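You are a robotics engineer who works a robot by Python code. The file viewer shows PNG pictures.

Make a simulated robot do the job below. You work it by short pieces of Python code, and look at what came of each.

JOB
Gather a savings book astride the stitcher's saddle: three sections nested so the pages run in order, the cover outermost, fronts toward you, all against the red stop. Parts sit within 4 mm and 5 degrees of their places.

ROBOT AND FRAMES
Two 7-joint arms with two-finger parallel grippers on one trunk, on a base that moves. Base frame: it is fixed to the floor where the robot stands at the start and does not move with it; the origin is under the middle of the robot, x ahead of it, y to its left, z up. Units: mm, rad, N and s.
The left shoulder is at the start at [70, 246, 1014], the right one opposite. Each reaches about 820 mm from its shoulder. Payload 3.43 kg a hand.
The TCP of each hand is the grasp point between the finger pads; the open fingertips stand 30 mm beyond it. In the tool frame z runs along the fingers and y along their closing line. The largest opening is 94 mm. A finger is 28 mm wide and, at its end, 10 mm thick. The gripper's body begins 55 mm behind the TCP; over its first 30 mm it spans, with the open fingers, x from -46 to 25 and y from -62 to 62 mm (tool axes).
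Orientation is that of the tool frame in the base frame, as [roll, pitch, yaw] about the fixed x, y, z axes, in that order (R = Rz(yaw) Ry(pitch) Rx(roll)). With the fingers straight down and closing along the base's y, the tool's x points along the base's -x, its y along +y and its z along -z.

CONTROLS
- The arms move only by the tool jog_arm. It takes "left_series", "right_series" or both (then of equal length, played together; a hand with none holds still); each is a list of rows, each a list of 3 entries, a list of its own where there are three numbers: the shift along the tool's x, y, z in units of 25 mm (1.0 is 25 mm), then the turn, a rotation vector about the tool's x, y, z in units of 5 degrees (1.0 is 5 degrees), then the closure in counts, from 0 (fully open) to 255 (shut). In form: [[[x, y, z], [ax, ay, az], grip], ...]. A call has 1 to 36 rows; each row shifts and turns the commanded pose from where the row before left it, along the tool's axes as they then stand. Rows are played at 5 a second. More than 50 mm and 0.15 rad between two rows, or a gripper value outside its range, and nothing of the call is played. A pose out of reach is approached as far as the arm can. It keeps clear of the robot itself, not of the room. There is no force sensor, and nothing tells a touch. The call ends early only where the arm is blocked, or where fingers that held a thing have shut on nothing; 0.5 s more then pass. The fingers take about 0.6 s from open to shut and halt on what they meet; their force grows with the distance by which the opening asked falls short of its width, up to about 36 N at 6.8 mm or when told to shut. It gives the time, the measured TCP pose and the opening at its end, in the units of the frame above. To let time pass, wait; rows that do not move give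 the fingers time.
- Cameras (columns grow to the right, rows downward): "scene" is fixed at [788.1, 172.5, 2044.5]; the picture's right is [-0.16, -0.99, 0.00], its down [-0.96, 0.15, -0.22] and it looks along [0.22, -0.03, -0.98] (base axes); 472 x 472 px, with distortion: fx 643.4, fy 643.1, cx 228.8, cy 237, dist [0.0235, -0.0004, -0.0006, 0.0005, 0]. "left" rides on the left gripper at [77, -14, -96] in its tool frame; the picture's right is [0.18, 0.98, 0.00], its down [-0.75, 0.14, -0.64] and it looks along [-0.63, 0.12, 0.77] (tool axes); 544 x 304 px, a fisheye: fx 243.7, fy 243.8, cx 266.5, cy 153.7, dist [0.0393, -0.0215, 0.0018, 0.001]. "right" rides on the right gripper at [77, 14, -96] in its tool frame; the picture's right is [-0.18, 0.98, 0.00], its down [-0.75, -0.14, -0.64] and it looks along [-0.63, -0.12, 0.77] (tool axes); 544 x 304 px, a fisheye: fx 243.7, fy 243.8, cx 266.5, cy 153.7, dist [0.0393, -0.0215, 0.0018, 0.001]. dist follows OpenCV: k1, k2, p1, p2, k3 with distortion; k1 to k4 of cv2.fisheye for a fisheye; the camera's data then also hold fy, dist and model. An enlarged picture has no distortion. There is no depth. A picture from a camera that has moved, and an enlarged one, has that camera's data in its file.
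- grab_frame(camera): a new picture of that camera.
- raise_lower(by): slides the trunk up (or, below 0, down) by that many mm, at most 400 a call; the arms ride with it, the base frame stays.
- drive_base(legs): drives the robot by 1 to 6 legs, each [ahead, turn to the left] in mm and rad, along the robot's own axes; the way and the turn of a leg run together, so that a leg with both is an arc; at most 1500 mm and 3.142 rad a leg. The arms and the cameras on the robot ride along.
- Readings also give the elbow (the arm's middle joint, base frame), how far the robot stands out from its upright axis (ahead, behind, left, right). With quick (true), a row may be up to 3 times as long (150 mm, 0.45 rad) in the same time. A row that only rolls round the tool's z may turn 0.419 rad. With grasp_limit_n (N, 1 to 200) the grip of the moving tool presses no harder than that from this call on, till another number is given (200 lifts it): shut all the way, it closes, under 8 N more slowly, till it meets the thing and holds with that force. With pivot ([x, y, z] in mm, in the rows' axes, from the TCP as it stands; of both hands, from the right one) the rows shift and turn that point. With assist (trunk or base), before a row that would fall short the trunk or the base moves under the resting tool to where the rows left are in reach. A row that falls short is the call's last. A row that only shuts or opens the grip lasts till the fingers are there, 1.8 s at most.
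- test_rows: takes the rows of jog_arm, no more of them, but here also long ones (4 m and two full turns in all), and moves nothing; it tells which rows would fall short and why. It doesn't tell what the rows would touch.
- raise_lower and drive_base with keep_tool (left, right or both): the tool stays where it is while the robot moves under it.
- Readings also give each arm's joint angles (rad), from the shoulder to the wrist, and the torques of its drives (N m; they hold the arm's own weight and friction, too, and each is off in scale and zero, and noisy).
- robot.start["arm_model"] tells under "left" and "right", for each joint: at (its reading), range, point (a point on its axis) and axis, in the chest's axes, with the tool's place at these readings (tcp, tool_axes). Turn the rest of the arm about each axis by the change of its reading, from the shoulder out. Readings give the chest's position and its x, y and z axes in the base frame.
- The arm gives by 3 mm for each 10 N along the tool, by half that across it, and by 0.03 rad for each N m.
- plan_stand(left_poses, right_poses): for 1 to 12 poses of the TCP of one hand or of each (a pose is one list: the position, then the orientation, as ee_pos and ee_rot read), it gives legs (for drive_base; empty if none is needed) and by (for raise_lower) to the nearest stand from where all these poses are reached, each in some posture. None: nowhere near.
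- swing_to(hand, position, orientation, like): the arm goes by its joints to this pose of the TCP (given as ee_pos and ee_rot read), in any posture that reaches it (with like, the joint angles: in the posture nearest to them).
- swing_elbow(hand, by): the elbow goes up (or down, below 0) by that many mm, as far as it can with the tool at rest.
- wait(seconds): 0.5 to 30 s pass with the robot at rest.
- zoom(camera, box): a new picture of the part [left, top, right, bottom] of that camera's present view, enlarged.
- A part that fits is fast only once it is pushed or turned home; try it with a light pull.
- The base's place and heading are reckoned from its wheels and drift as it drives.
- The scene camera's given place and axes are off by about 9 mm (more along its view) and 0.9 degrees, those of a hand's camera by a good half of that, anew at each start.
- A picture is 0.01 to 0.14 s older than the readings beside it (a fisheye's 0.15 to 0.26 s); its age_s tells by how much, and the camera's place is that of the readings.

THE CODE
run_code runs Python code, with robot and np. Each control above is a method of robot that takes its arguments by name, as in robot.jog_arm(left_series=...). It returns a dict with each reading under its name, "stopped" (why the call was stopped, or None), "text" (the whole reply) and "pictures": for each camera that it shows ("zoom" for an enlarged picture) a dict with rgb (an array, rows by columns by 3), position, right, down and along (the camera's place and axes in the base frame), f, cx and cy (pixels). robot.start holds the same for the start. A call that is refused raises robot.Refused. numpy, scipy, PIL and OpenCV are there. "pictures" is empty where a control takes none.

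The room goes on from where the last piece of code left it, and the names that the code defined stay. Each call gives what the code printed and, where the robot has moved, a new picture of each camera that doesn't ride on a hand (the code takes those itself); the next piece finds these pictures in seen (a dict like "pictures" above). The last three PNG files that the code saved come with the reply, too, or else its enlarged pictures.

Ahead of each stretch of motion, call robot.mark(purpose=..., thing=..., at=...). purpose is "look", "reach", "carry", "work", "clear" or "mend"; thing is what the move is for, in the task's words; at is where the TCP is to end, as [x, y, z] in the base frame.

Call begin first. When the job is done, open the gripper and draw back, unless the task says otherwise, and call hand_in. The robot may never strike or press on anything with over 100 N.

Request:
begin()

```text
The code runs in /workdir/runs/start0.
time: 0.0
left_ee_pos: [515.4, 279.7, 1179.4]
left_ee_rot: [3.14, -0.001, 3.141]
left_width: 93.9
left_joint angles: [2.77, 0.272, 0.34, 1.042, 0.44, -2.265, 0.963]
left_joint torques: [12.92, -2.88, 2.25, -6.16, -0.05, -0.16, 0.0]
left_elbow: [194.3, 315.6, 1266.0]
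right_ee_pos: [530.9, -249.1, 1230.3]
right_ee_rot: [-3.141, 0.0, -3.141]
right_width: 94.0
right_joint angles: [2.576, 0.145, 0.447, 0.585, 1.506, 2.803, 2.032]
right_joint torques: [16.9, -1.86, 0.88, -5.99, -0.12, 0.22, 0.09]
right_elbow: [246.4, -274.1, 1244.3]
trunk travel left (down, up): [-594.0, 246.0]
robot x, y, heading: [-0.1, 2.6, 0.0]
stands out: [590.0, 272.0, 381.0, 341.0]
chest position: [0.0, -0.4, 1014.0]
chest axes: [[1.0, 0.0, -0.0001], [0.0, 1.0, 0.0], [0.0001, 0.0, 1.0]]
at 0 s; pictures: scene
```

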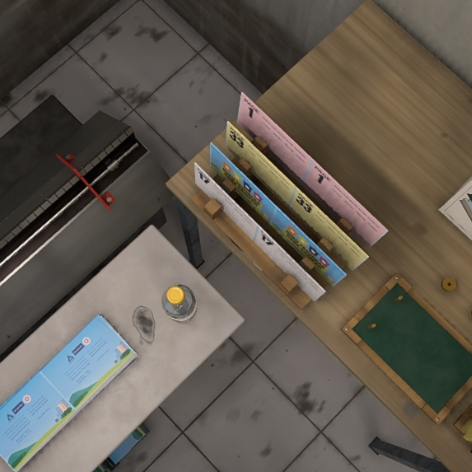

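```python
import json
from PIL import Image
s=robot.start
for k,v in s.items():
    if k not in('pictures',): print(k, v)
for c,p in s['pictures'].items():
    print(c,{k:v for k,v in p.items() if k!='rgb'})
r=robot.zoom(camera='scene',box=[170,70,410,310]); Image.fromarray(r['pictures']['zoom']['rgb']).save('a.png'); print({k:v for k,v in r['pictures']['zoom'].items() if k!='rgb'}, r['pictures']['zoom']['rgb'].shape)
for c in ('left','right'):
    r=robot.grab_frame(camera=c); Image.fromarray(r['pictures'][c]['rgb']).resize((1088,608),Image.LANCZOS).save(c+'.png');print({k:v for k,v in r['pictures'][c].items() if k!='rgb'})
```

```text
stopped None
text time: 0.0
left_ee_pos: [515.4, 279.7, 1179.4]
left_ee_rot: [3.14, -0.001, 3.141]
left_width: 93.9
left_joint angles: [2.77, 0.272, 0.34, 1.042, 0.44, -2.265, 0.963]
left_joint torques: [12.92, -2.88, 2.25, -6.16, -0.05, -0.16, 0.0]
left_elbow: [194.3, 315.6, 1266.0]
right_ee_pos: [530.9, -249.1, 1230.3]
right_ee_rot: [-3.141, 0.0, -3.141]
right_width: 94.0
right_joint angles: [2.576, 0.145, 0.447, 0.585, 1.506, 2.803, 2.032]
right_joint torques: [16.9, -1.86, 0.88, -5.99, -0.12, 0.22, 0.09]
right_elbow: [246.4, -274.1, 1244.3]
trunk travel left (down, up): [-594.0, 246.0]
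robot x, y, heading: [-0.1, 2.6, 0.0]
stands out: [590.0, 272.0, 381.0, 341.0]
chest position: [0.0, -0.4, 1014.0]
chest axes: [[1.0, 0.0, -0.0001], [0.0, 1.0, 0.0], [0.0001, 0.0, 1.0]]
time 0.0
left_ee_pos [515.4, 279.7, 1179.4]
left_ee_rot [3.14, -0.001, 3.141]
left_width 93.9
left_joint angles [2.77, 0.272, 0.34, 1.042, 0.44, -2.265, 0.963]
left_joint torques [12.92, -2.88, 2.25, -6.16, -0.05, -0.16, 0.0]
left_elbow [194.3, 315.6, 1266.0]
right_ee_pos [530.9, -249.1, 1230.3]
right_ee_rot [-3.141, 0.0, -3.141]
right_width 94.0
right_joint angles [2.576, 0.145, 0.447, 0.585, 1.506, 2.803, 2.032]
right_joint torques [16.9, -1.86, 0.88, -5.99, -0.12, 0.22, 0.09]
right_elbow [246.4, -274.1, 1244.3]
trunk travel left (down, up) [-594.0, 246.0]
robot x, y, heading [-0.1, 2.6, 0.0]
stands out [590.0, 272.0, 381.0, 341.0]
chest position [0.0, -0.4, 1014.0]
chest axes [[1.0, 0.0, -0.0001], [0.0, 1.0, 0.0], [0.0001, 0.0, 1.0]]
arm_model {'left': {'at': [2.77036, 0.27314, 0.34069, 1.04144, 0.43982, -2.26544, 0.96307], 'range': [[-1.15192, 2.96706], [-0.40143, 2.56563], [-2.56563, 2.56563], [0.03491, 2.51327], [-2.86234, 2.86234], [-2.86234, 2.86234], [-3.00197, 3.00197]], 'point': [[69.9, 177.1, 0.1], [69.9, 246.3, 0.1], [100.2, 269.7, 78.0], [198.0, 314.8, 252.3], [296.3, 311.4, 303.8], [515.3, 279.2, 356.2], [515.3, 279.3, 301.2]], 'axis': [[0.0, -1.0, 0.0], [-0.9319, 0.0, 0.3627], [-0.3492, -0.2697, -0.8974], [0.2192, 0.9076, -0.3581], [-0.9627, 0.1415, -0.2306], [-0.7118, -0.4946, 0.4988], [-0.0011, -0.0013, 1.0]], 'slides': [False, False, False, False, False, False, False], 'tcp': [515.5, 279.5, 166.2], 'tool_axes': [[-1.0, 0.0007, -0.0011], [0.0007, 1.0, 0.0013], [0.0011, 0.0013, -1.0]]}, 'right': {'at': [2.57558, 0.14451, 0.44733, 0.58556, 1.50587, 2.803, 2.03156], 'range':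 [[-1.15192, 2.96706], [-0.40143, 2.56563], [-2.56563, 2.56563], [0.03491, 2.51327], [-2.86234, 2.86234], [-2.86234, 2.86234], [-3.00197, 3.00197]], 'point': [[69.9, -177.1, 0.1], [69.9, -246.3, 0.1], [115.9, -258.8, 72.6], [247.0, -275.3, 229.2], [330.4, -275.7, 302.5], [530.8, -249.2, 406.7], [530.9, -249.2, 351.7]], 'axis': [[0.0, -1.0, 0.0], [0.8442, 0.0, -0.5361], [0.5305, -0.144, 0.8354], [-0.2955, 0.8922, 0.3415], [0.8812, 0.1166, 0.4581], [0.7762, 0.3852, -0.4992], [0.0012, 0.0002, -1.0]], 'slides': [False, False, False, False, False, False, False], 'tcp': [531.0, -249.2, 216.7], 'tool_axes': [[-1.0, 0.0, -0.0011], [0.0, 1.0, 0.0002], [0.0012, 0.0002, -1.0]]}}
scene {'position': array([ 788.1,  172.5, 2044.5]), 'right': array([-0.1568, -0.9876,  0.    ]), 'down': array([-0.9636,  0.153 , -0.2193]), 'along': array([ 0.2165, -0.0344, -0.9757]), 'f': 643.4, 'cx': 228.8, 'cy': 237.0, 'fy': 643.1, 'dist': array([ 0.0235, -0.0004, -0.0006,  0.0005,  0.    ]), 'model': 'radial', 'age_s': 0.074}
right {'position': array([ 454.4, -235.1, 1326.8]), 'right': array([ 1.841e-01,  9.829e-01, -2.000e-04]), 'down': array([ 0.754 , -0.1412,  0.6415]), 'along': array([ 0.6305, -0.1183, -0.7672]), 'f': 243.7, 'cx': 266.5, 'cy': 153.7, 'fy': 243.8, 'dist': array([ 0.0393, -0.0215,  0.0018,  0.001 ]), 'model': 'fisheye', 'age_s': 0.186}
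left {'position': array([ 438.3,  264.6, 1276.2]), 'right': array([-0.1833,  0.983 ,  0.0015]), 'down': array([0.7535, 0.1395, 0.6425]), 'along': array([ 0.6314,  0.1188, -0.7663]), 'f': 243.7, 'cx': 266.5, 'cy': 153.7, 'fy': 243.8, 'dist': array([ 0.0393, -0.0215,  0.0018,  0.001 ]), 'model': 'fisheye', 'age_s': 0.235}
{'position': array([ 788.1,  172.5, 2044.5]), 'right': array([-0.1568, -0.9876,  0.    ]), 'down': array([-0.9636,  0.153 , -0.2193]), 'along': array([ 0.2165, -0.0344, -0.9757]), 'f': 1266.6, 'cx': 115.9, 'cy': 328.1, 'age_s': 0.074} (472, 472, 3)
{'position': array([ 438.3,  264.6, 1276.2]), 'right': array([-0.1833,  0.983 ,  0.0015]), 'down': array([0.7535, 0.1395, 0.6425]), 'along': array([ 0.6314,  0.1188, -0.7663]), 'f': 243.7, 'cx': 266.5, 'cy': 153.7, 'fy': 243.8, 'dist': array([ 0.0393, -0.0215,  0.0018,  0.001 ]), 'model': 'fisheye', 'age_s': 0.235}
{'position': array([ 454.4, -235.1, 1326.8]), 'right': array([ 1.841e-01,  9.829e-01, -2.000e-04]), 'down': array([ 0.754 , -0.1412,  0.6415]), 'along': array([ 0.6305, -0.1183, -0.7672]), 'f': 243.7, 'cx': 266.5, 'cy': 153.7, 'fy': 243.8, 'dist': array([ 0.0393, -0.0215,  0.0018,  0.001 ]), 'model': 'fisheye', 'age_s': 0.186}
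at 0 s; pictures: a.png, left.png, right.png
```

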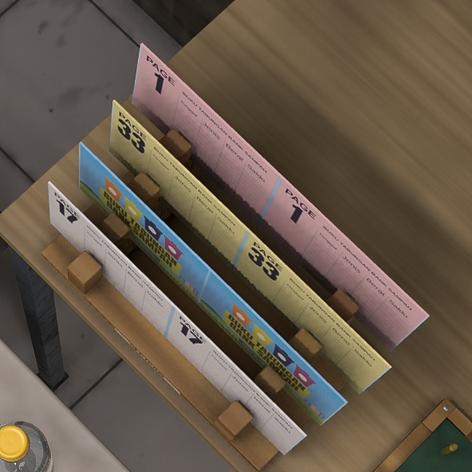

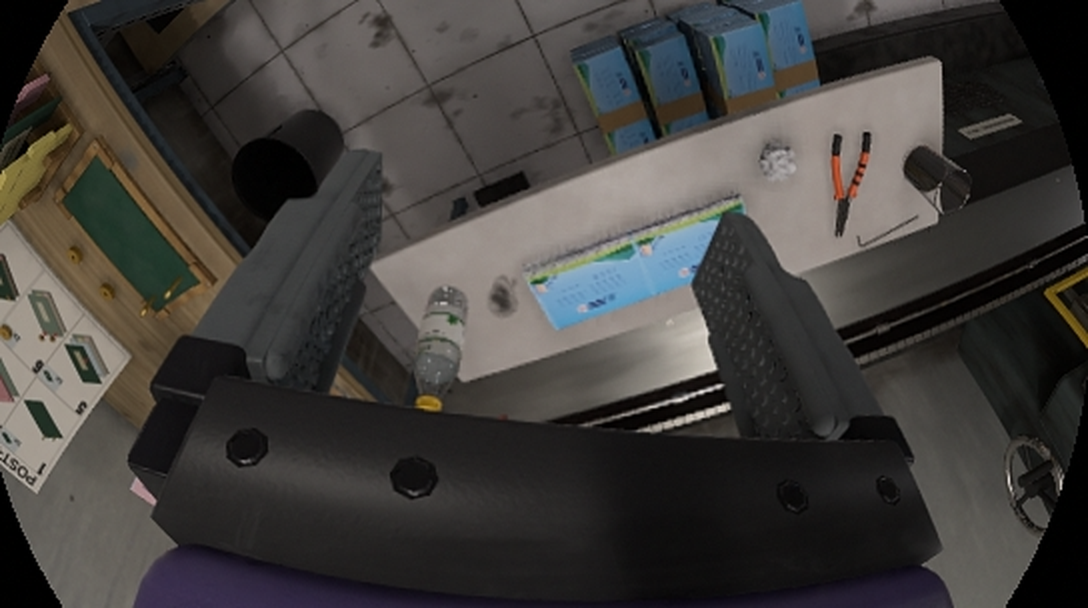

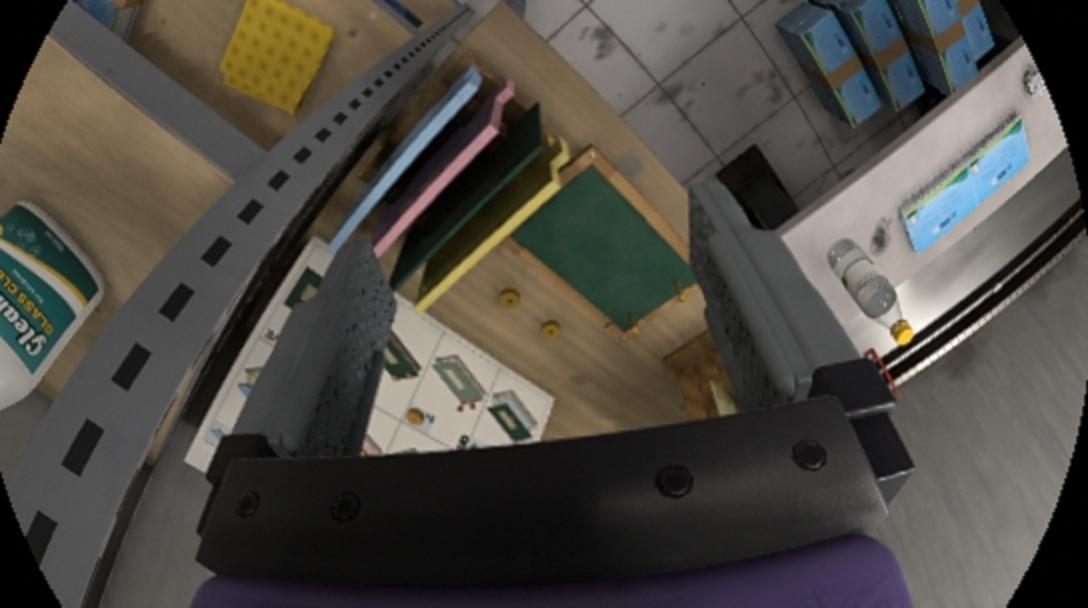

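```python
def Z(cam,box,name,scale=2):
    r=robot.zoom(camera=cam,box=box); p=r['pictures']['zoom']
    im=Image.fromarray(p['rgb']); im=im.resize((im.width*scale,im.height*scale),Image.LANCZOS); im.save(name); 
    return p
z1=Z('scene',[0,90,180,270],'a.png')
z2=Z('scene',[180,80,300,200],'b.png')
z3=Z('scene',[270,190,400,320],'c.png')
for z in (z1,z2,z3): print({k:v for k,v in z.items() if k!='rgb'})
```

```text
{'position': array([ 788.1,  172.5, 2044.5]), 'right': array([-0.1568, -0.9876,  0.    ]), 'down': array([-0.9636,  0.153 , -0.2193]), 'along': array([ 0.2165, -0.0344, -0.9757]), 'f': 1689.2, 'cx': 599.5, 'cy': 385.3, 'age_s': 0.074}
{'position': array([ 788.1,  172.5, 2044.5]), 'right': array([-0.1568, -0.9876,  0.    ]), 'down': array([-0.9636,  0.153 , -0.2193]), 'along': array([ 0.2165, -0.0344, -0.9757]), 'f': 2531.5, 'cx': 191.9, 'cy': 617.2, 'age_s': 0.074}
{'position': array([ 788.1,  172.5, 2044.5]), 'right': array([-0.1568, -0.9876,  0.    ]), 'down': array([-0.9636,  0.153 , -0.2193]), 'along': array([ 0.2165, -0.0344, -0.9757]), 'f': 2336.0, 'cx': -149.0, 'cy': 170.4, 'age_s': 0.074}
at 0 s; pictures: a.png, b.png, c.png
```

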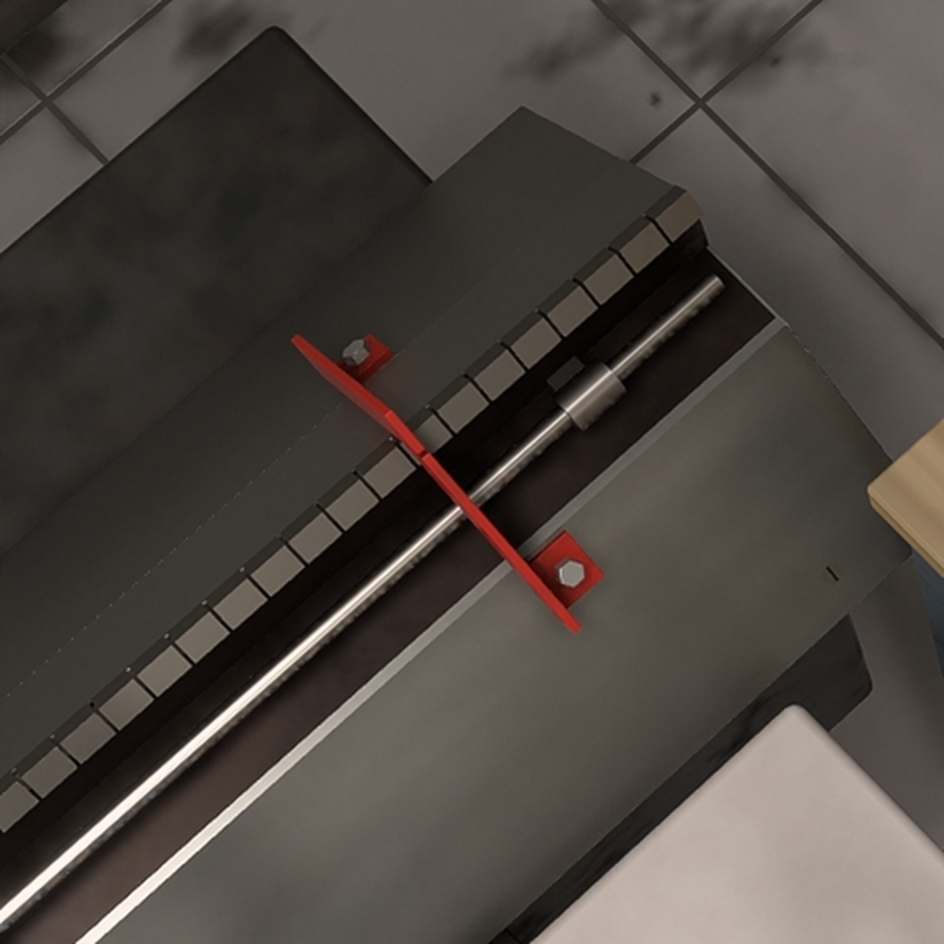

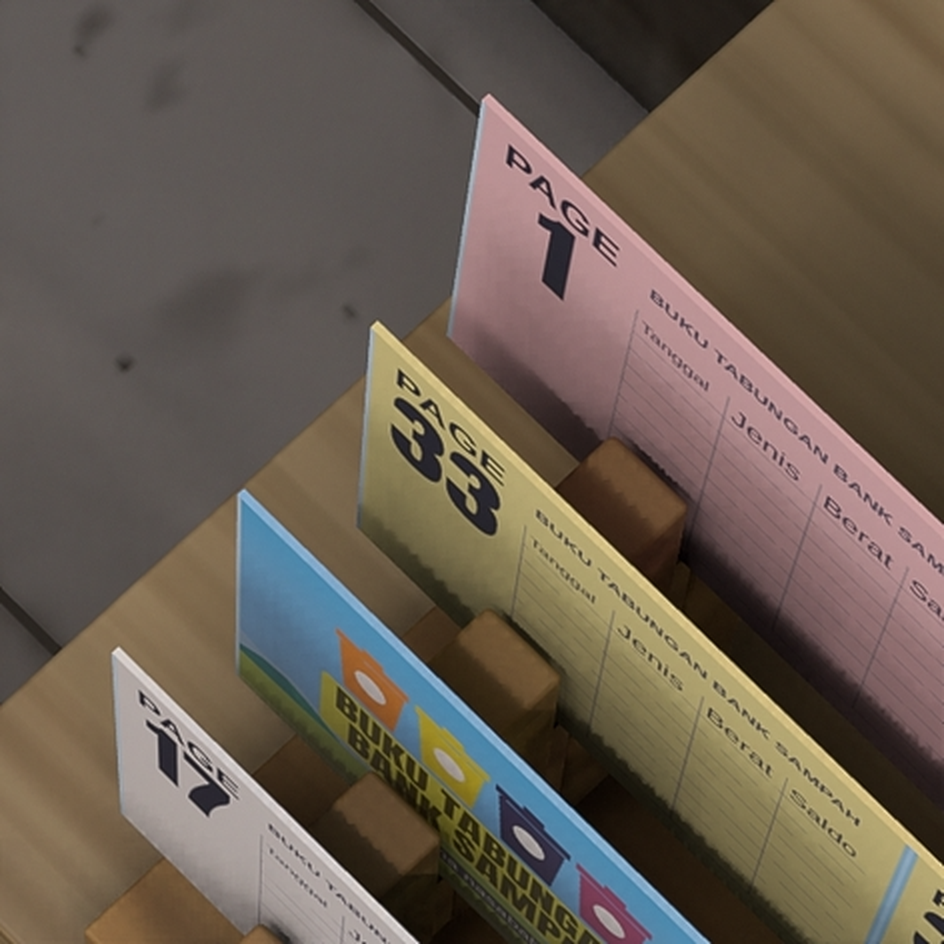

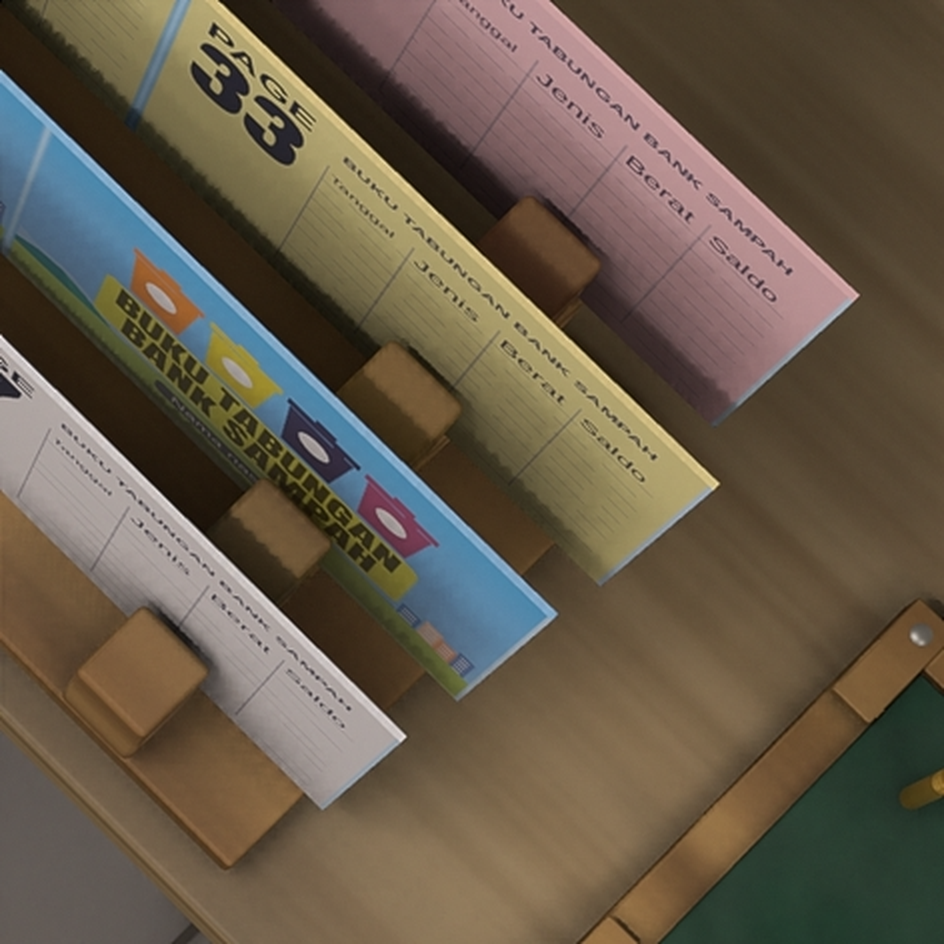

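```python
z4=Z('scene',[200,200,290,290],'a.png')
z5=Z('left',[230,130,544,250],'b.png')
z6=Z('right',[400,110,544,220],'c.png')
for z in (z4,z5,z6): print({k:v for k,v in z.items() if k!='rgb'}, z['rgb'].shape)
```

```text
{'position': array([ 788.1,  172.5, 2044.5]), 'right': array([-0.1568, -0.9876,  0.    ]), 'down': array([-0.9636,  0.153 , -0.2193]), 'along': array([ 0.2165, -0.0344, -0.9757]), 'f': 3373.8, 'cx': 150.9, 'cy': 194.0, 'age_s': 0.074} (472, 472, 3)
{'position': array([ 438.3,  264.6, 1276.2]), 'right': array([-0.1833,  0.983 ,  0.0015]), 'down': array([0.7535, 0.1395, 0.6425]), 'along': array([ 0.6314,  0.1188, -0.7663]), 'f': 234.5, 'cx': 41.0, 'cy': 41.0, 'age_s': 0.235} (544, 544, 3)
{'position': array([ 454.4, -235.1, 1326.8]), 'right': array([ 1.841e-01,  9.829e-01, -2.000e-04]), 'down': array([ 0.754 , -0.1412,  0.6415]), 'along': array([ 0.6305, -0.1183, -0.7672]), 'f': 126.8, 'cx': 271.8, 'cy': 271.8, 'age_s': 0.186} (544, 544, 3)
at 0 s; pictures: a.png, b.png, c.png
```

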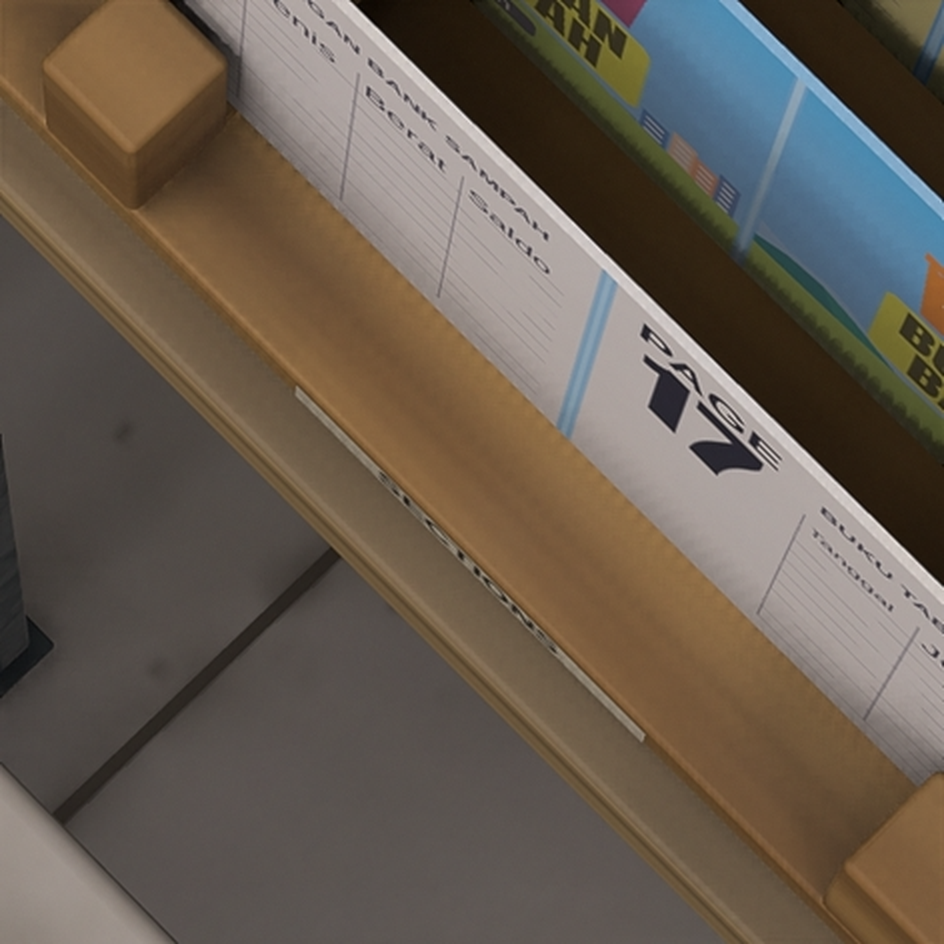

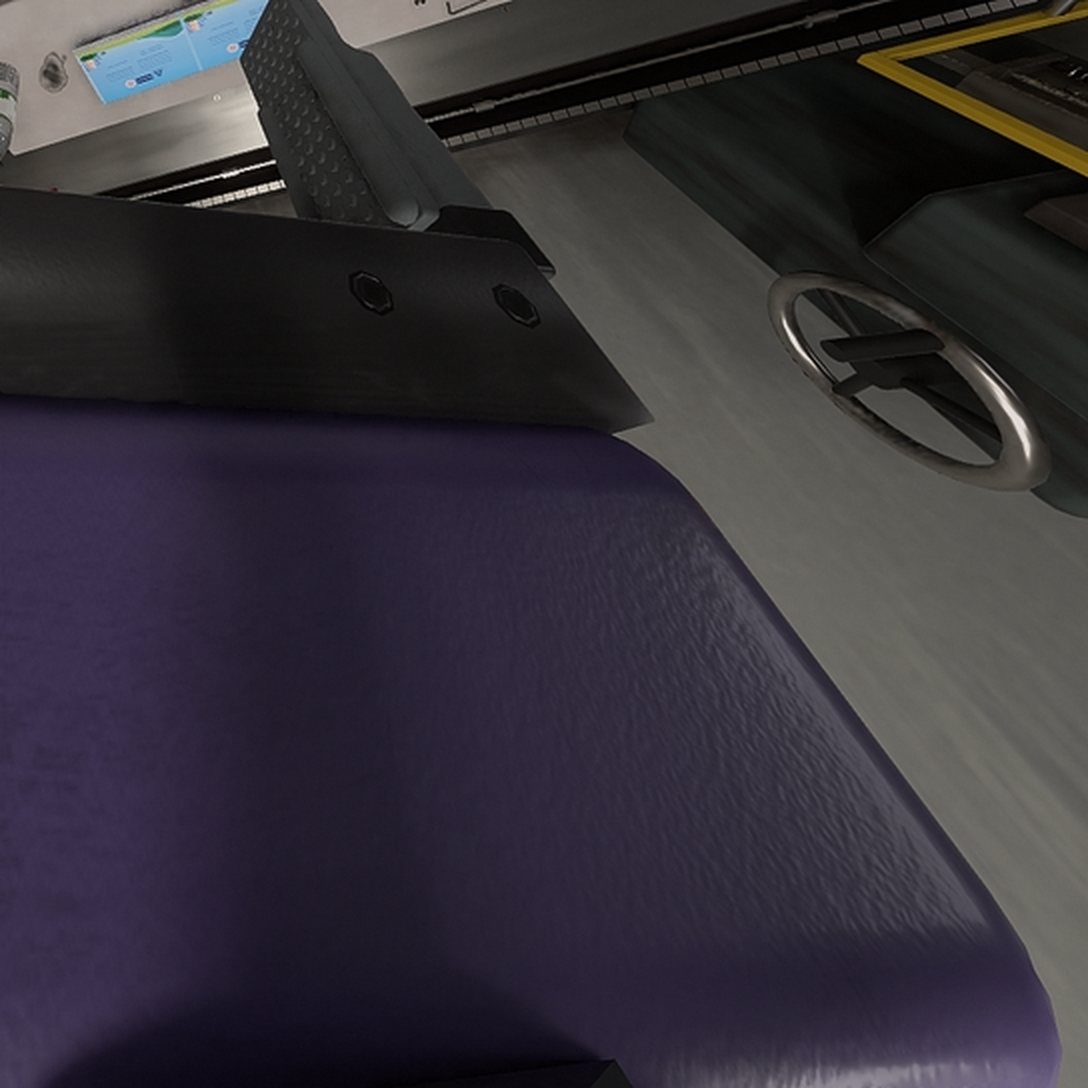

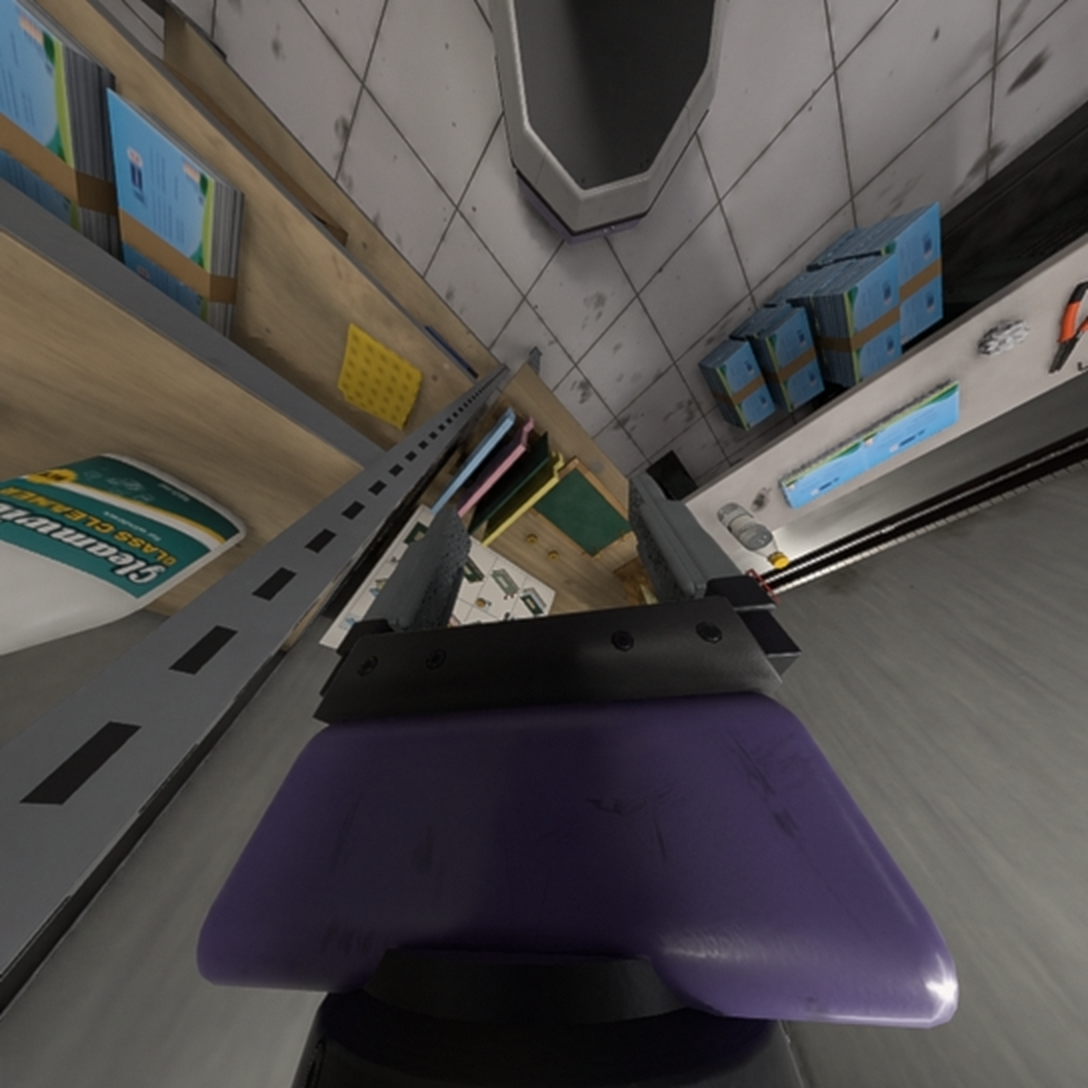

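```python
import cv2
from scipy.spatial.transform import Rotation as Rot
np.set_printoptions(precision=1,suppress=True,linewidth=160)
def axes(p): return np.array([p['right'],p['down'],p['along']],float).T
def ray(p,uv):
    K=np.array([[p['f'],0,p['cx']],[0,p.get('fy',p['f']),p['cy']],[0,0,1.]])
    pt=np.array(uv,float).reshape(1,1,2)
    m=p.get('model')
    if m=='fisheye': n=cv2.fisheye.undistortPoints(pt,K,np.array(p['dist'],float)).ravel()
    elif m=='radial': n=cv2.undistortPoints(pt,K,np.array(p['dist'],float)).ravel()
    else: n=np.array([(uv[0]-p['cx'])/p['f'],(uv[1]-p['cy'])/p.get('fy',p['f'])])
    d=axes(p)@np.array([n[0],n[1],1.]); return np.array(p['position'],float), d/np.linalg.norm(d)
def proj(p,X):
    X=np.atleast_2d(np.array(X,float)); c=(X-p['position'])@axes(p)
    K=np.array([[p['f'],0,p['cx']],[0,p.get('fy',p['f']),p['cy']],[0,0,1.]])
    m=p.get('model')
    if m=='fisheye': uv=cv2.fisheye.projectPoints(c.reshape(-1,1,3),np.zeros(3),np.zeros(3),K,np.array(p['dist'],float))[0].reshape(-1,2)
    elif m=='radial': uv=cv2.projectPoints(c.reshape(-1,1,3),np.zeros(3),np.zeros(3),K,np.array(p['dist'],float))[0].reshape(-1,2)
    else: uv=c[:,:2]/c[:,2:]*[K[0,0],K[1,1]]+[p['cx'],p['cy']]
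    return uv
def atz(p,uv,z):
    o,d=ray(p,uv); return o+d*(z-o[2])/d[2]
def tri(*obs):
    A=np.zeros((3,3));b=np.zeros(3);R=[]
    for p,uv in obs:
        o,d=ray(p,uv);M=np.eye(3)-np.outer(d,d);A+=M;b+=M@o;R.append((o,M))
    X=np.linalg.solve(A,b); return X,np.array([np.linalg.norm(M@(X-o)) for o,M in R])
S0=robot.start['pictures']['scene']
L0=robot.grab_frame(camera='left')['pictures']['left']; R0=robot.grab_frame(camera='right')['pictures']['right']
h=lambda u,v,s=2:((u+.5)/s-.5,(v+.5)/s-.5)
print('tablecorner front',tri((S0,(244,321)),(L0,h(370,264))))
print('tablecorner back',tri((S0,(152,224)),(L0,h(461,380))))
print('cap',tri((S0,(175,295)),(L0,h(429,405)),(R0,h(902,335))))
print('stack1',tri((S0,(99,315)),(L0,h(558,329)),(R0,h(915,251))))
print('stack2',tri((S0,(137,355)),(L0,h(524,271)),(R0,h(901,212))))
print('nut',tri((S0,(449,285)),(L0,h(107,291)),(R0,h(551,329))))
print('boardcorner',tri((S0,(397,274)),(L0,h(157,316)),(R0,h(627,342))))
print('stop top',tri((z1,h(392,415)),(R0,h(896,398))))
print('stop front',tri((z1,h(577,629)),(R0,h(868,350))))
zl=Z('left',[0,100,140,250],'a.png'); print({k:v for k,v in zl.items() if k!='rgb'})
zr=Z('right',[425,160,465,205],'b.png'); print({k:v for k,v in zr.items() if k!='rgb'})
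zl2=Z('left',[230,140,370,230],'c.png'); print({k:v for k,v in zl2.items() if k!='rgb'})
```

```text
tablecorner front (array([901.6, 106.2, 670.2]), array([15.7, 15.7]))
tablecorner back (array([1148.4,  271.8,  662.6]), array([15.1, 15.1]))
cap (array([955.1, 231.9, 889.3]), array([12.6, 13.1,  9.5]))
stack1 (array([971.3, 412.1, 681. ]), array([10.6,  7.4,  7.9]))
stack2 (array([872.5, 341. , 682.9]), array([11.7, 15.5, 11.2]))
nut (array([ 891.1, -285.8,  838.4]), array([21.3, 15.7,  8.9]))
boardcorner (array([ 925.6, -190. ,  843.4]), array([19.8, 20. ,  8.5]))
stop top (array([1261.6,  404.1,  801.7]), array([14.1, 14.1]))
stop front (array([1193.9,  355.4,  709.7]), array([16.1, 16.1]))
{'position': array([ 438.3,  264.6, 1276.2]), 'right': array([-0.2,  1. ,  0. ]), 'down': array([0.8, 0.1, 0.6]), 'along': array([ 0.6,  0.1, -0.8]), 'f': 215.4, 'cx': 461.8, 'cy': 81.8, 'age_s': 0.235}
{'position': array([ 454.4, -235.1, 1326.8]), 'right': array([ 0.2,  1. , -0. ]), 'down': array([ 0.8, -0.1,  0.6]), 'along': array([ 0.6, -0.1, -0.8]), 'f': 1792.7, 'cx': -1341.0, 'cy': 1.7, 'age_s': 0.186}
{'position': array([ 438.3,  264.6, 1276.2]), 'right': array([-0.2,  1. ,  0. ]), 'down': array([0.8, 0.1, 0.6]), 'along': array([ 0.6,  0.1, -0.8]), 'f': 879.0, 'cx': 136.2, 'cy': 147.6, 'age_s': 0.235}
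at 0 s; pictures: a.png, b.png, c.png
```

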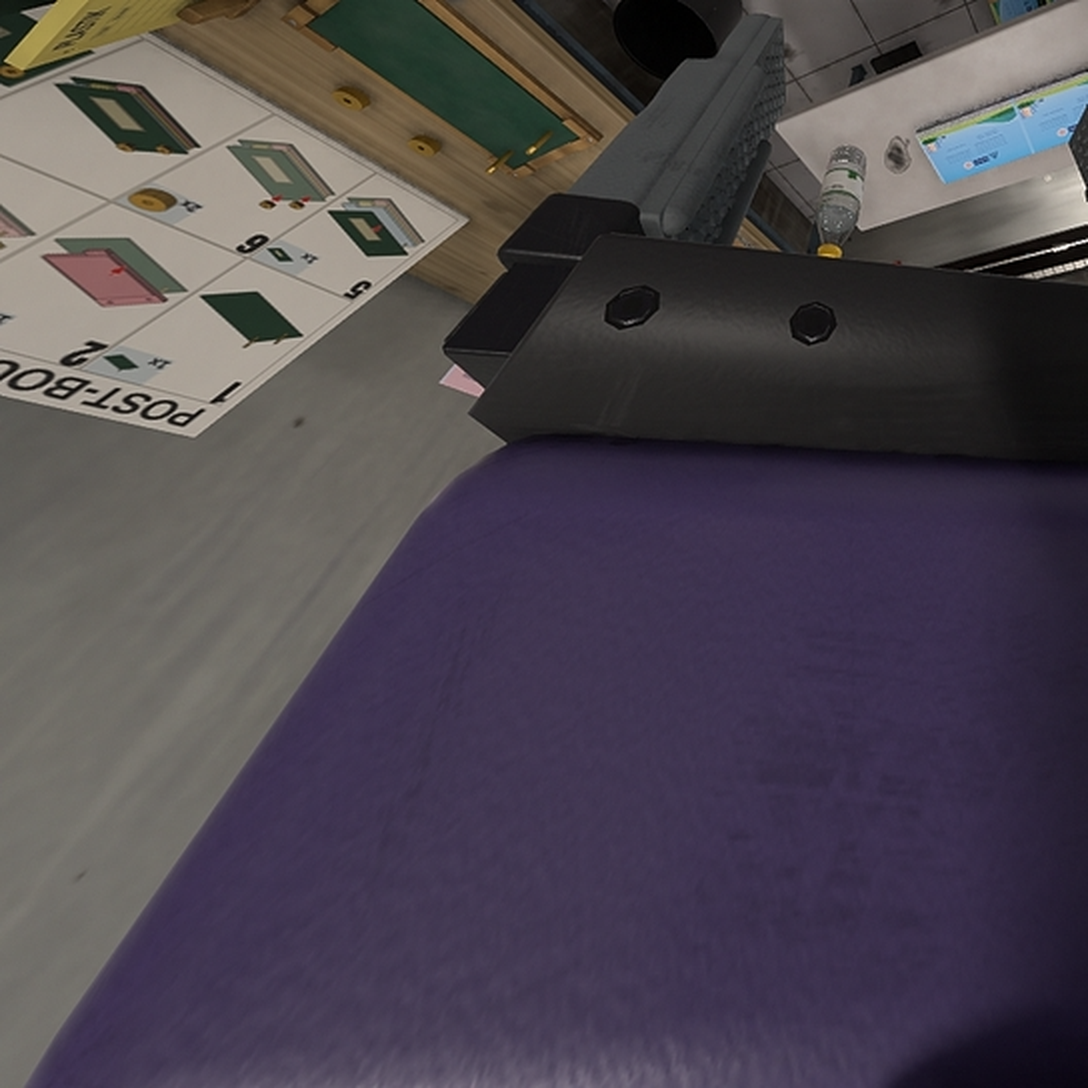

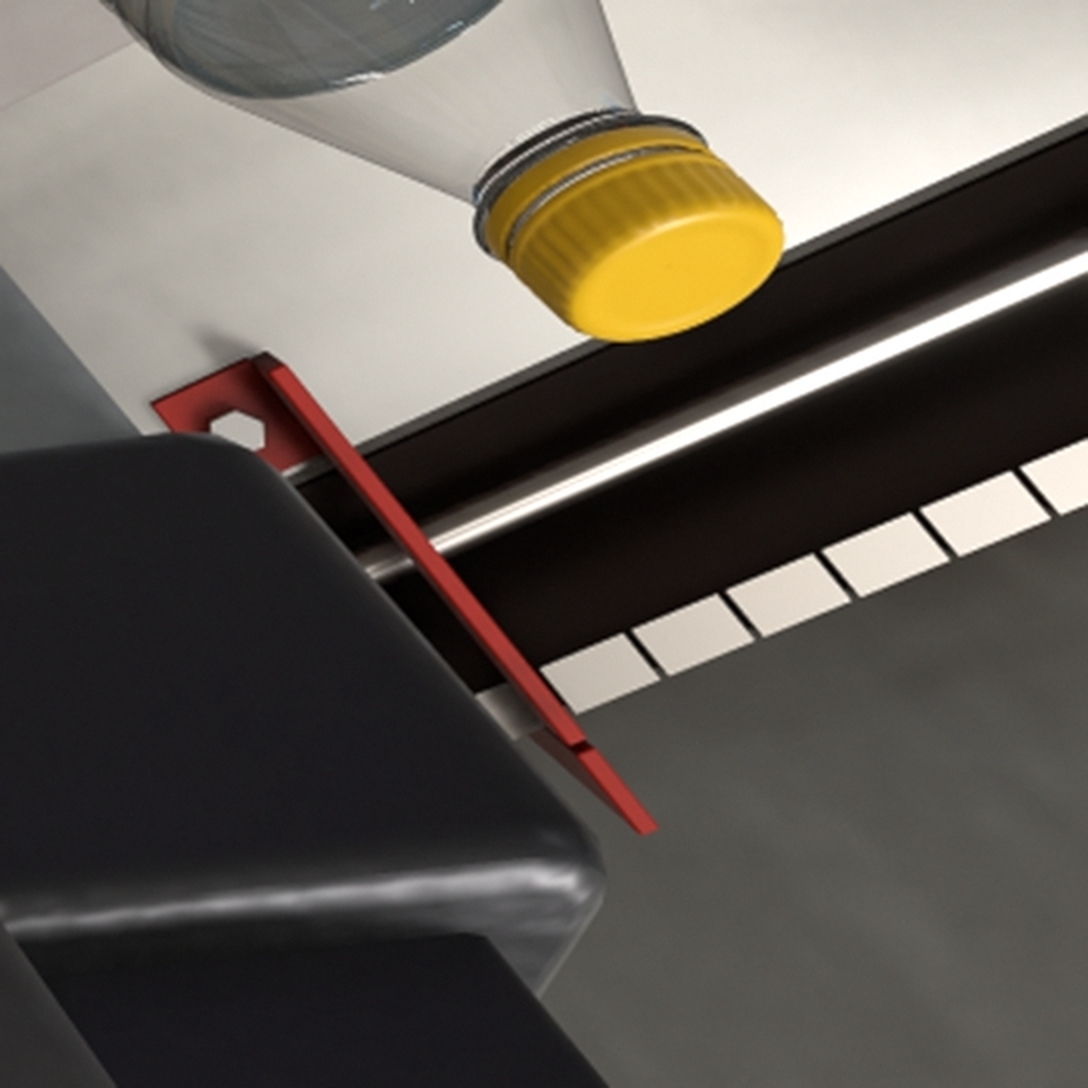

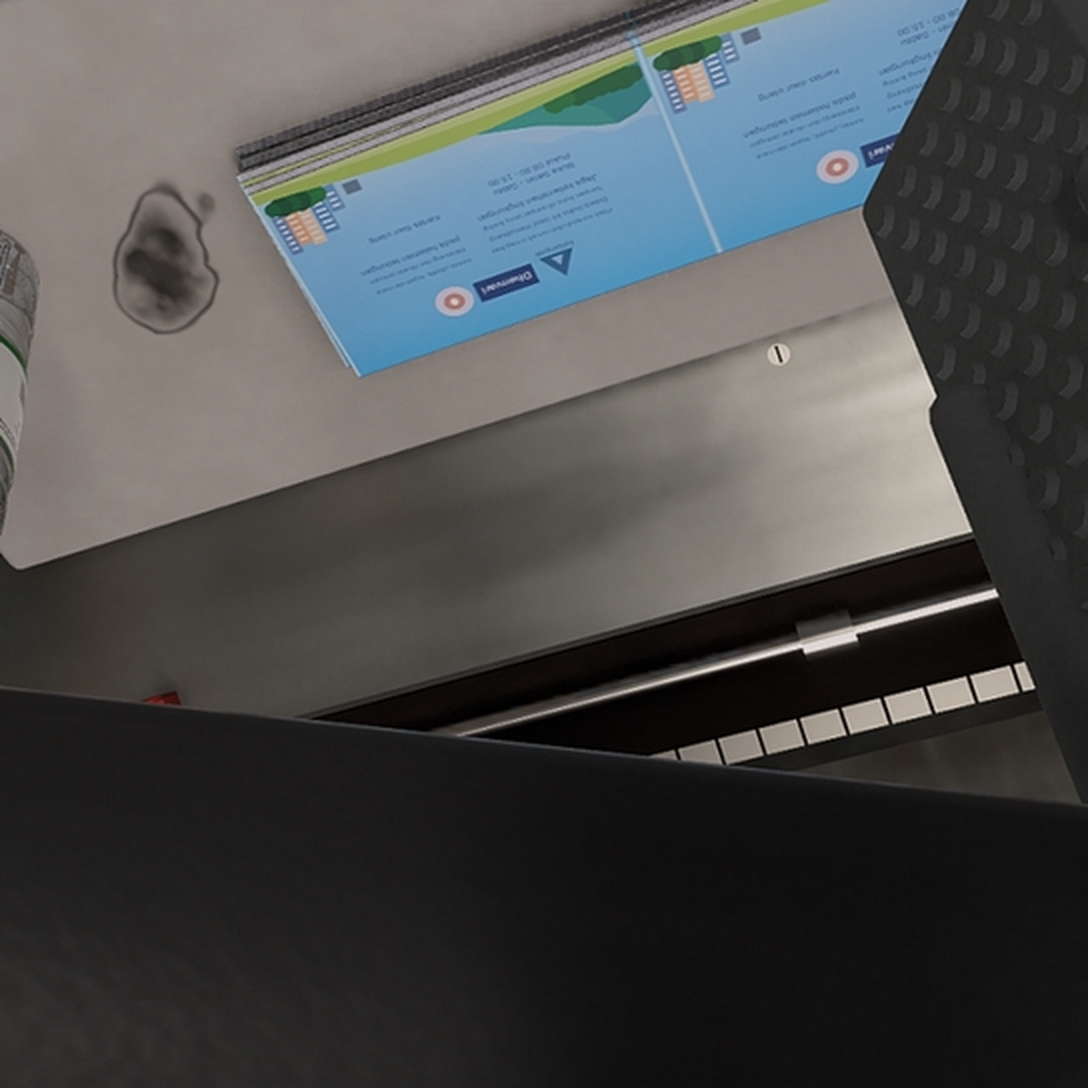

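```python
WR=z6
WL=Z('left',[400,110,544,220],'a.png'); print({k:v for k,v in WL.items() if k!='rgb'})
a=atz(S0,(244,321),665); b=atz(S0,(92,471),665); print(a,b,np.degrees(np.arctan2(*(b-a)[1::-1])))
a=atz(L0,h(370,264),665); b=atz(L0,h(940,62),665); print(a,b,np.degrees(np.arctan2(*(b-a)[1::-1])))
a=atz(S0,(166,183),830); b=atz(S0,(462,471),830); print(a,b,np.degrees(np.arctan2(*(b-a)[1::-1])))
def ortho(p,z,xr,yr,res=2.0):
    xs=np.arange(xr[1],xr[0],-res); ys=np.arange(yr[1],yr[0],-res)
    X,Y=np.meshgrid(xs,ys,indexing='ij'); P=np.stack([X,Y,np.full_like(X,z)],-1).reshape(-1,3)
    uv=proj(p,P); bad=((P-p['position'])@p['along'])<=1; uv[bad]=-10
    uv=uv.reshape(X.shape+(2,)).astype(np.float32)
    im=cv2.remap(np.ascontiguousarray(p['rgb']),uv[...,0],uv[...,1],cv2.INTER_CUBIC)
    for x in range(int(np.ceil(xr[0]/200))*200,int(xr[1])+1,200):
        r=int((xr[1]-x)/res); cv2.line(im,(0,r),(im.shape[1],r),(0,255,0),1); cv2.putText(im,str(x),(2,r-2),0,0.45,(255,255,0),1)
    for y in range(int(np.ceil(yr[0]/200))*200,int(yr[1])+1,200):
        c=int((yr[1]-y)/res); cv2.line(im,(c,0),(c,im.shape[0]),(0,255,0),1); cv2.putText(im,str(y),(c+2,12),0,0.45,(255,255,0),1)
    return im
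Image.fromarray(ortho(WL,0,(-300,1500),(-900,1100))).save('b.png')
Image.fromarray(ortho(WR,0,(-300,1500),(-900,1100))).save('c.png')
```

```text
{'position': array([ 438.3,  264.6, 1276.2]), 'right': array([-0.2,  1. ,  0. ]), 'down': array([0.8, 0.1, 0.6]), 'along': array([ 0.6,  0.1, -0.8]), 'f': 126.8, 'cx': 271.8, 'cy': 271.8, 'age_s': 0.235}
[907.5 120.7 665. ] [657.7 473.7 665. ] 125.2862241808884
[900.2  89.9 665. ] [368.  861.9 665. ] 124.58316556736412
[1184.8  234.8  830. ] [ 571.  -212.8  830. ] -143.89858584630568
at 0 s; pictures: a.png, b.png, c.png
```

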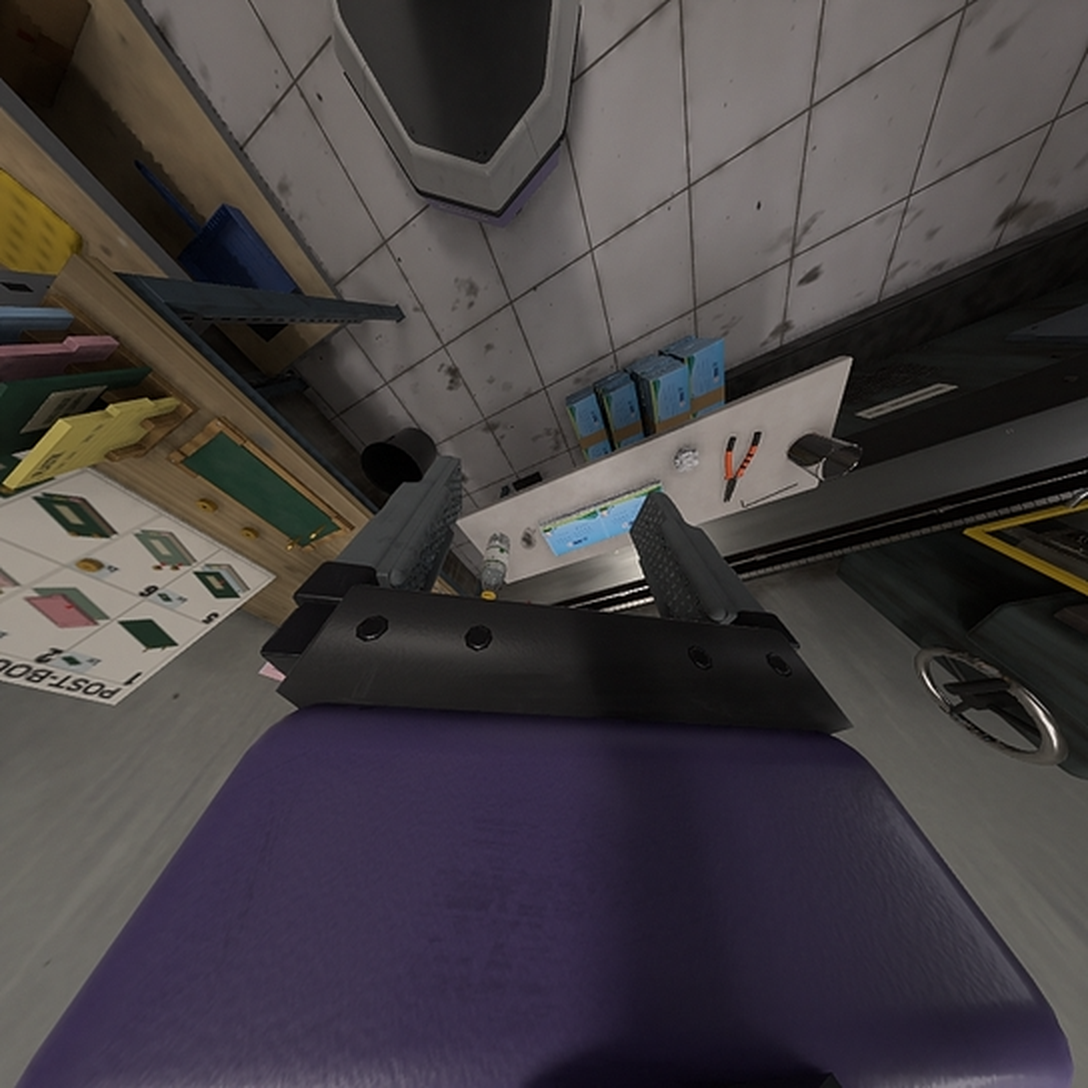

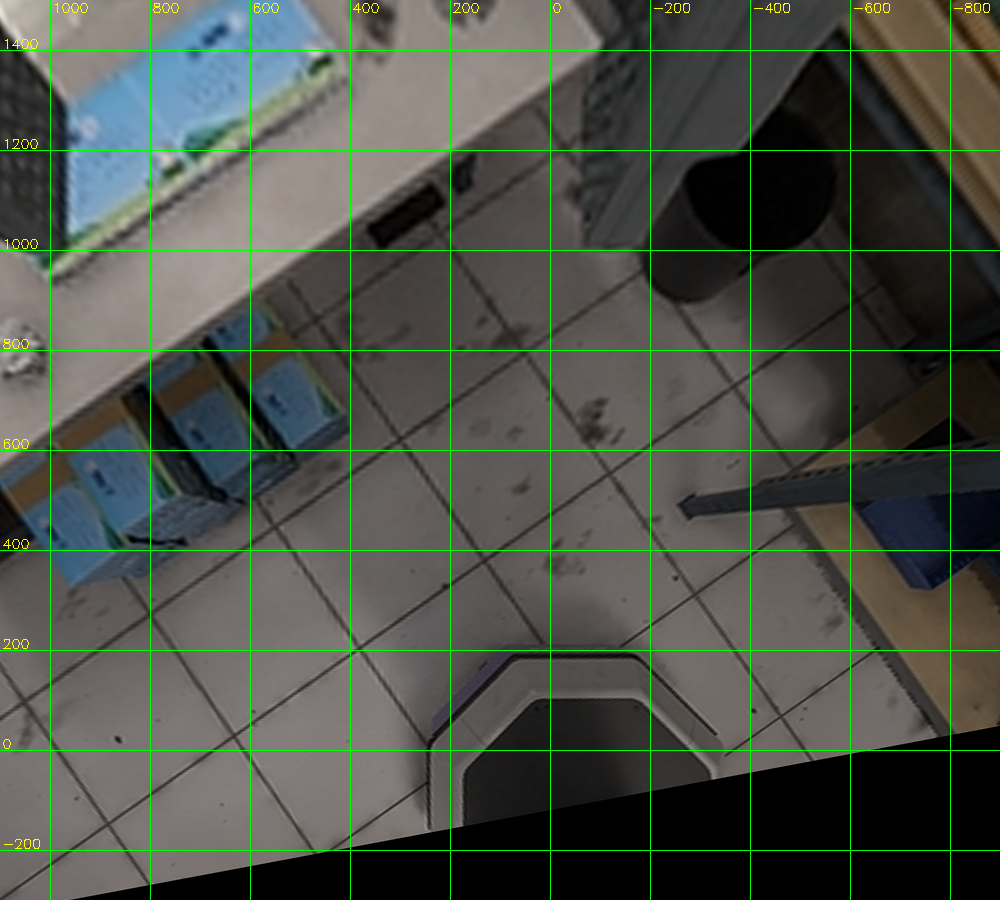

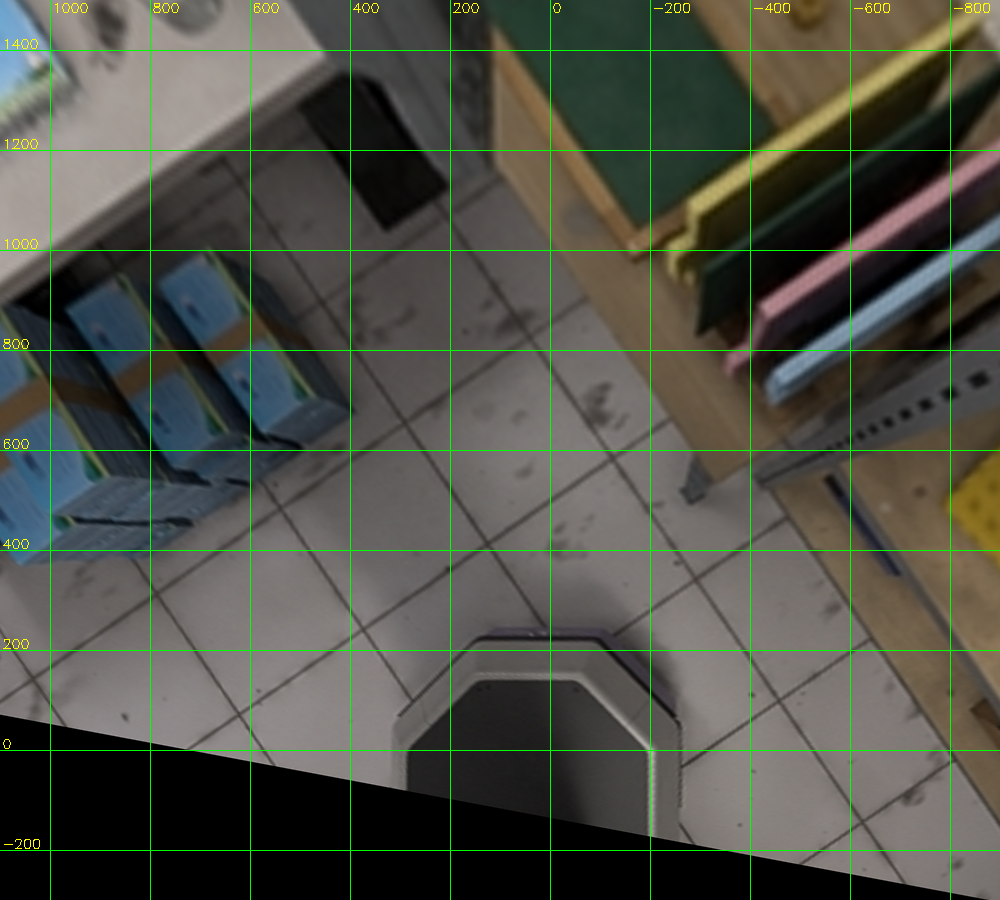

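```python
TH=np.radians(35.3); U=np.array([np.cos(TH),np.sin(TH),0]); V=np.array([-np.sin(TH),np.cos(TH),0]); Zv=np.array([0,0,1.])
RM=np.array([U,V,Zv]).T
room=lambda X: np.array(X,float)@RM
base=lambda q: np.array(q,float)@RM.T
X,e=tri((z3,h(858,295)),(zl,h(440,381))); print('pink near top',X,room(X),e)
zt=X[2]
for n,a,b in (('pink',(486,95),(857,295)),('yellow',(375,322),(718,484)),('cover',(243,491),(555,614)),('white',(117,649),(405,737))):
    A=room(atz(z2,h(*a),zt)); B=room(atz(z3,h(*b),zt)); print(n,A,B,np.linalg.norm(A-B),(A+B)/2)
for n,a,b in (('stop front top',(389,414),(655,828)),('stop front low',(575,631),(287,365)),('bolt',(571,573),(238,430)),('foot',(603,575),(150,404)),('back plate top',(421,456),(592,742))):
    X,e=tri((z1,h(*a)),(zr,h(*b))); print(n,X,room(X),e)
tiles0={}
for cam in('left','right'):
    tiles0[cam]=[]
    for x in range(40,480,55):
        for y in (0,50,100,150):
            p=robot.zoom(camera=cam,box=[x,y,x+70,y+70])['pictures']['zoom']; tiles0[cam].append(((x,y),p))
tilesS=[]
for x in range(0,400,65):
    for y in range(0,400,65):
        tilesS.append(((x,y),robot.zoom(camera='scene',box=[x,y,x+80,y+80])['pictures']['zoom']))
za=Z('scene',[45,140,125,220],'a.png')
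zb=Z('scene',[310,225,390,305],'b.png')
zc=Z('scene',[85,100,165,180],'c.png')
```

```text
pink near top [ 965.4 -115.2 1084.8] [ 721.3 -651.9 1084.8] [13.5 13.5]
pink [1053.6 -647.2 1084.8] [ 734.1 -646.6 1084.8] 319.54259199912394 [ 893.9 -646.9 1084.8]
yellow [1034.  -596.3 1084.8] [ 726.9 -595.8 1084.8] 307.09747053111874 [ 880.4 -596.1 1084.8]
cover [1026.6 -552.  1084.8] [ 731.8 -551.5 1084.8] 294.75971390736277 [ 879.2 -551.7 1084.8]
white [1020.1 -510.8 1084.8] [ 735.8 -510.6 1084.8] 284.29904039575587 [ 877.9 -510.7 1084.8]
stop front top [1255.9  406.   811.9] [1259.6 -394.4  811.9] [10.4 10.4]
stop front low [1186.1  358.8  721.4] [1175.4 -392.6  721.4] [10.6 10.6]
bolt [1211.7  357.7  718.5] [1195.6 -408.3  718.5] [11. 11.]
foot [1213.3  346.1  705.6] [1190.2 -418.7  705.6] [11.7 11.7]
back plate top [1243.1  398.6  795.8] [1244.9 -393.1  795.8] [10.6 10.6]
at 0 s; pictures: a.png, b.png, c.png
```

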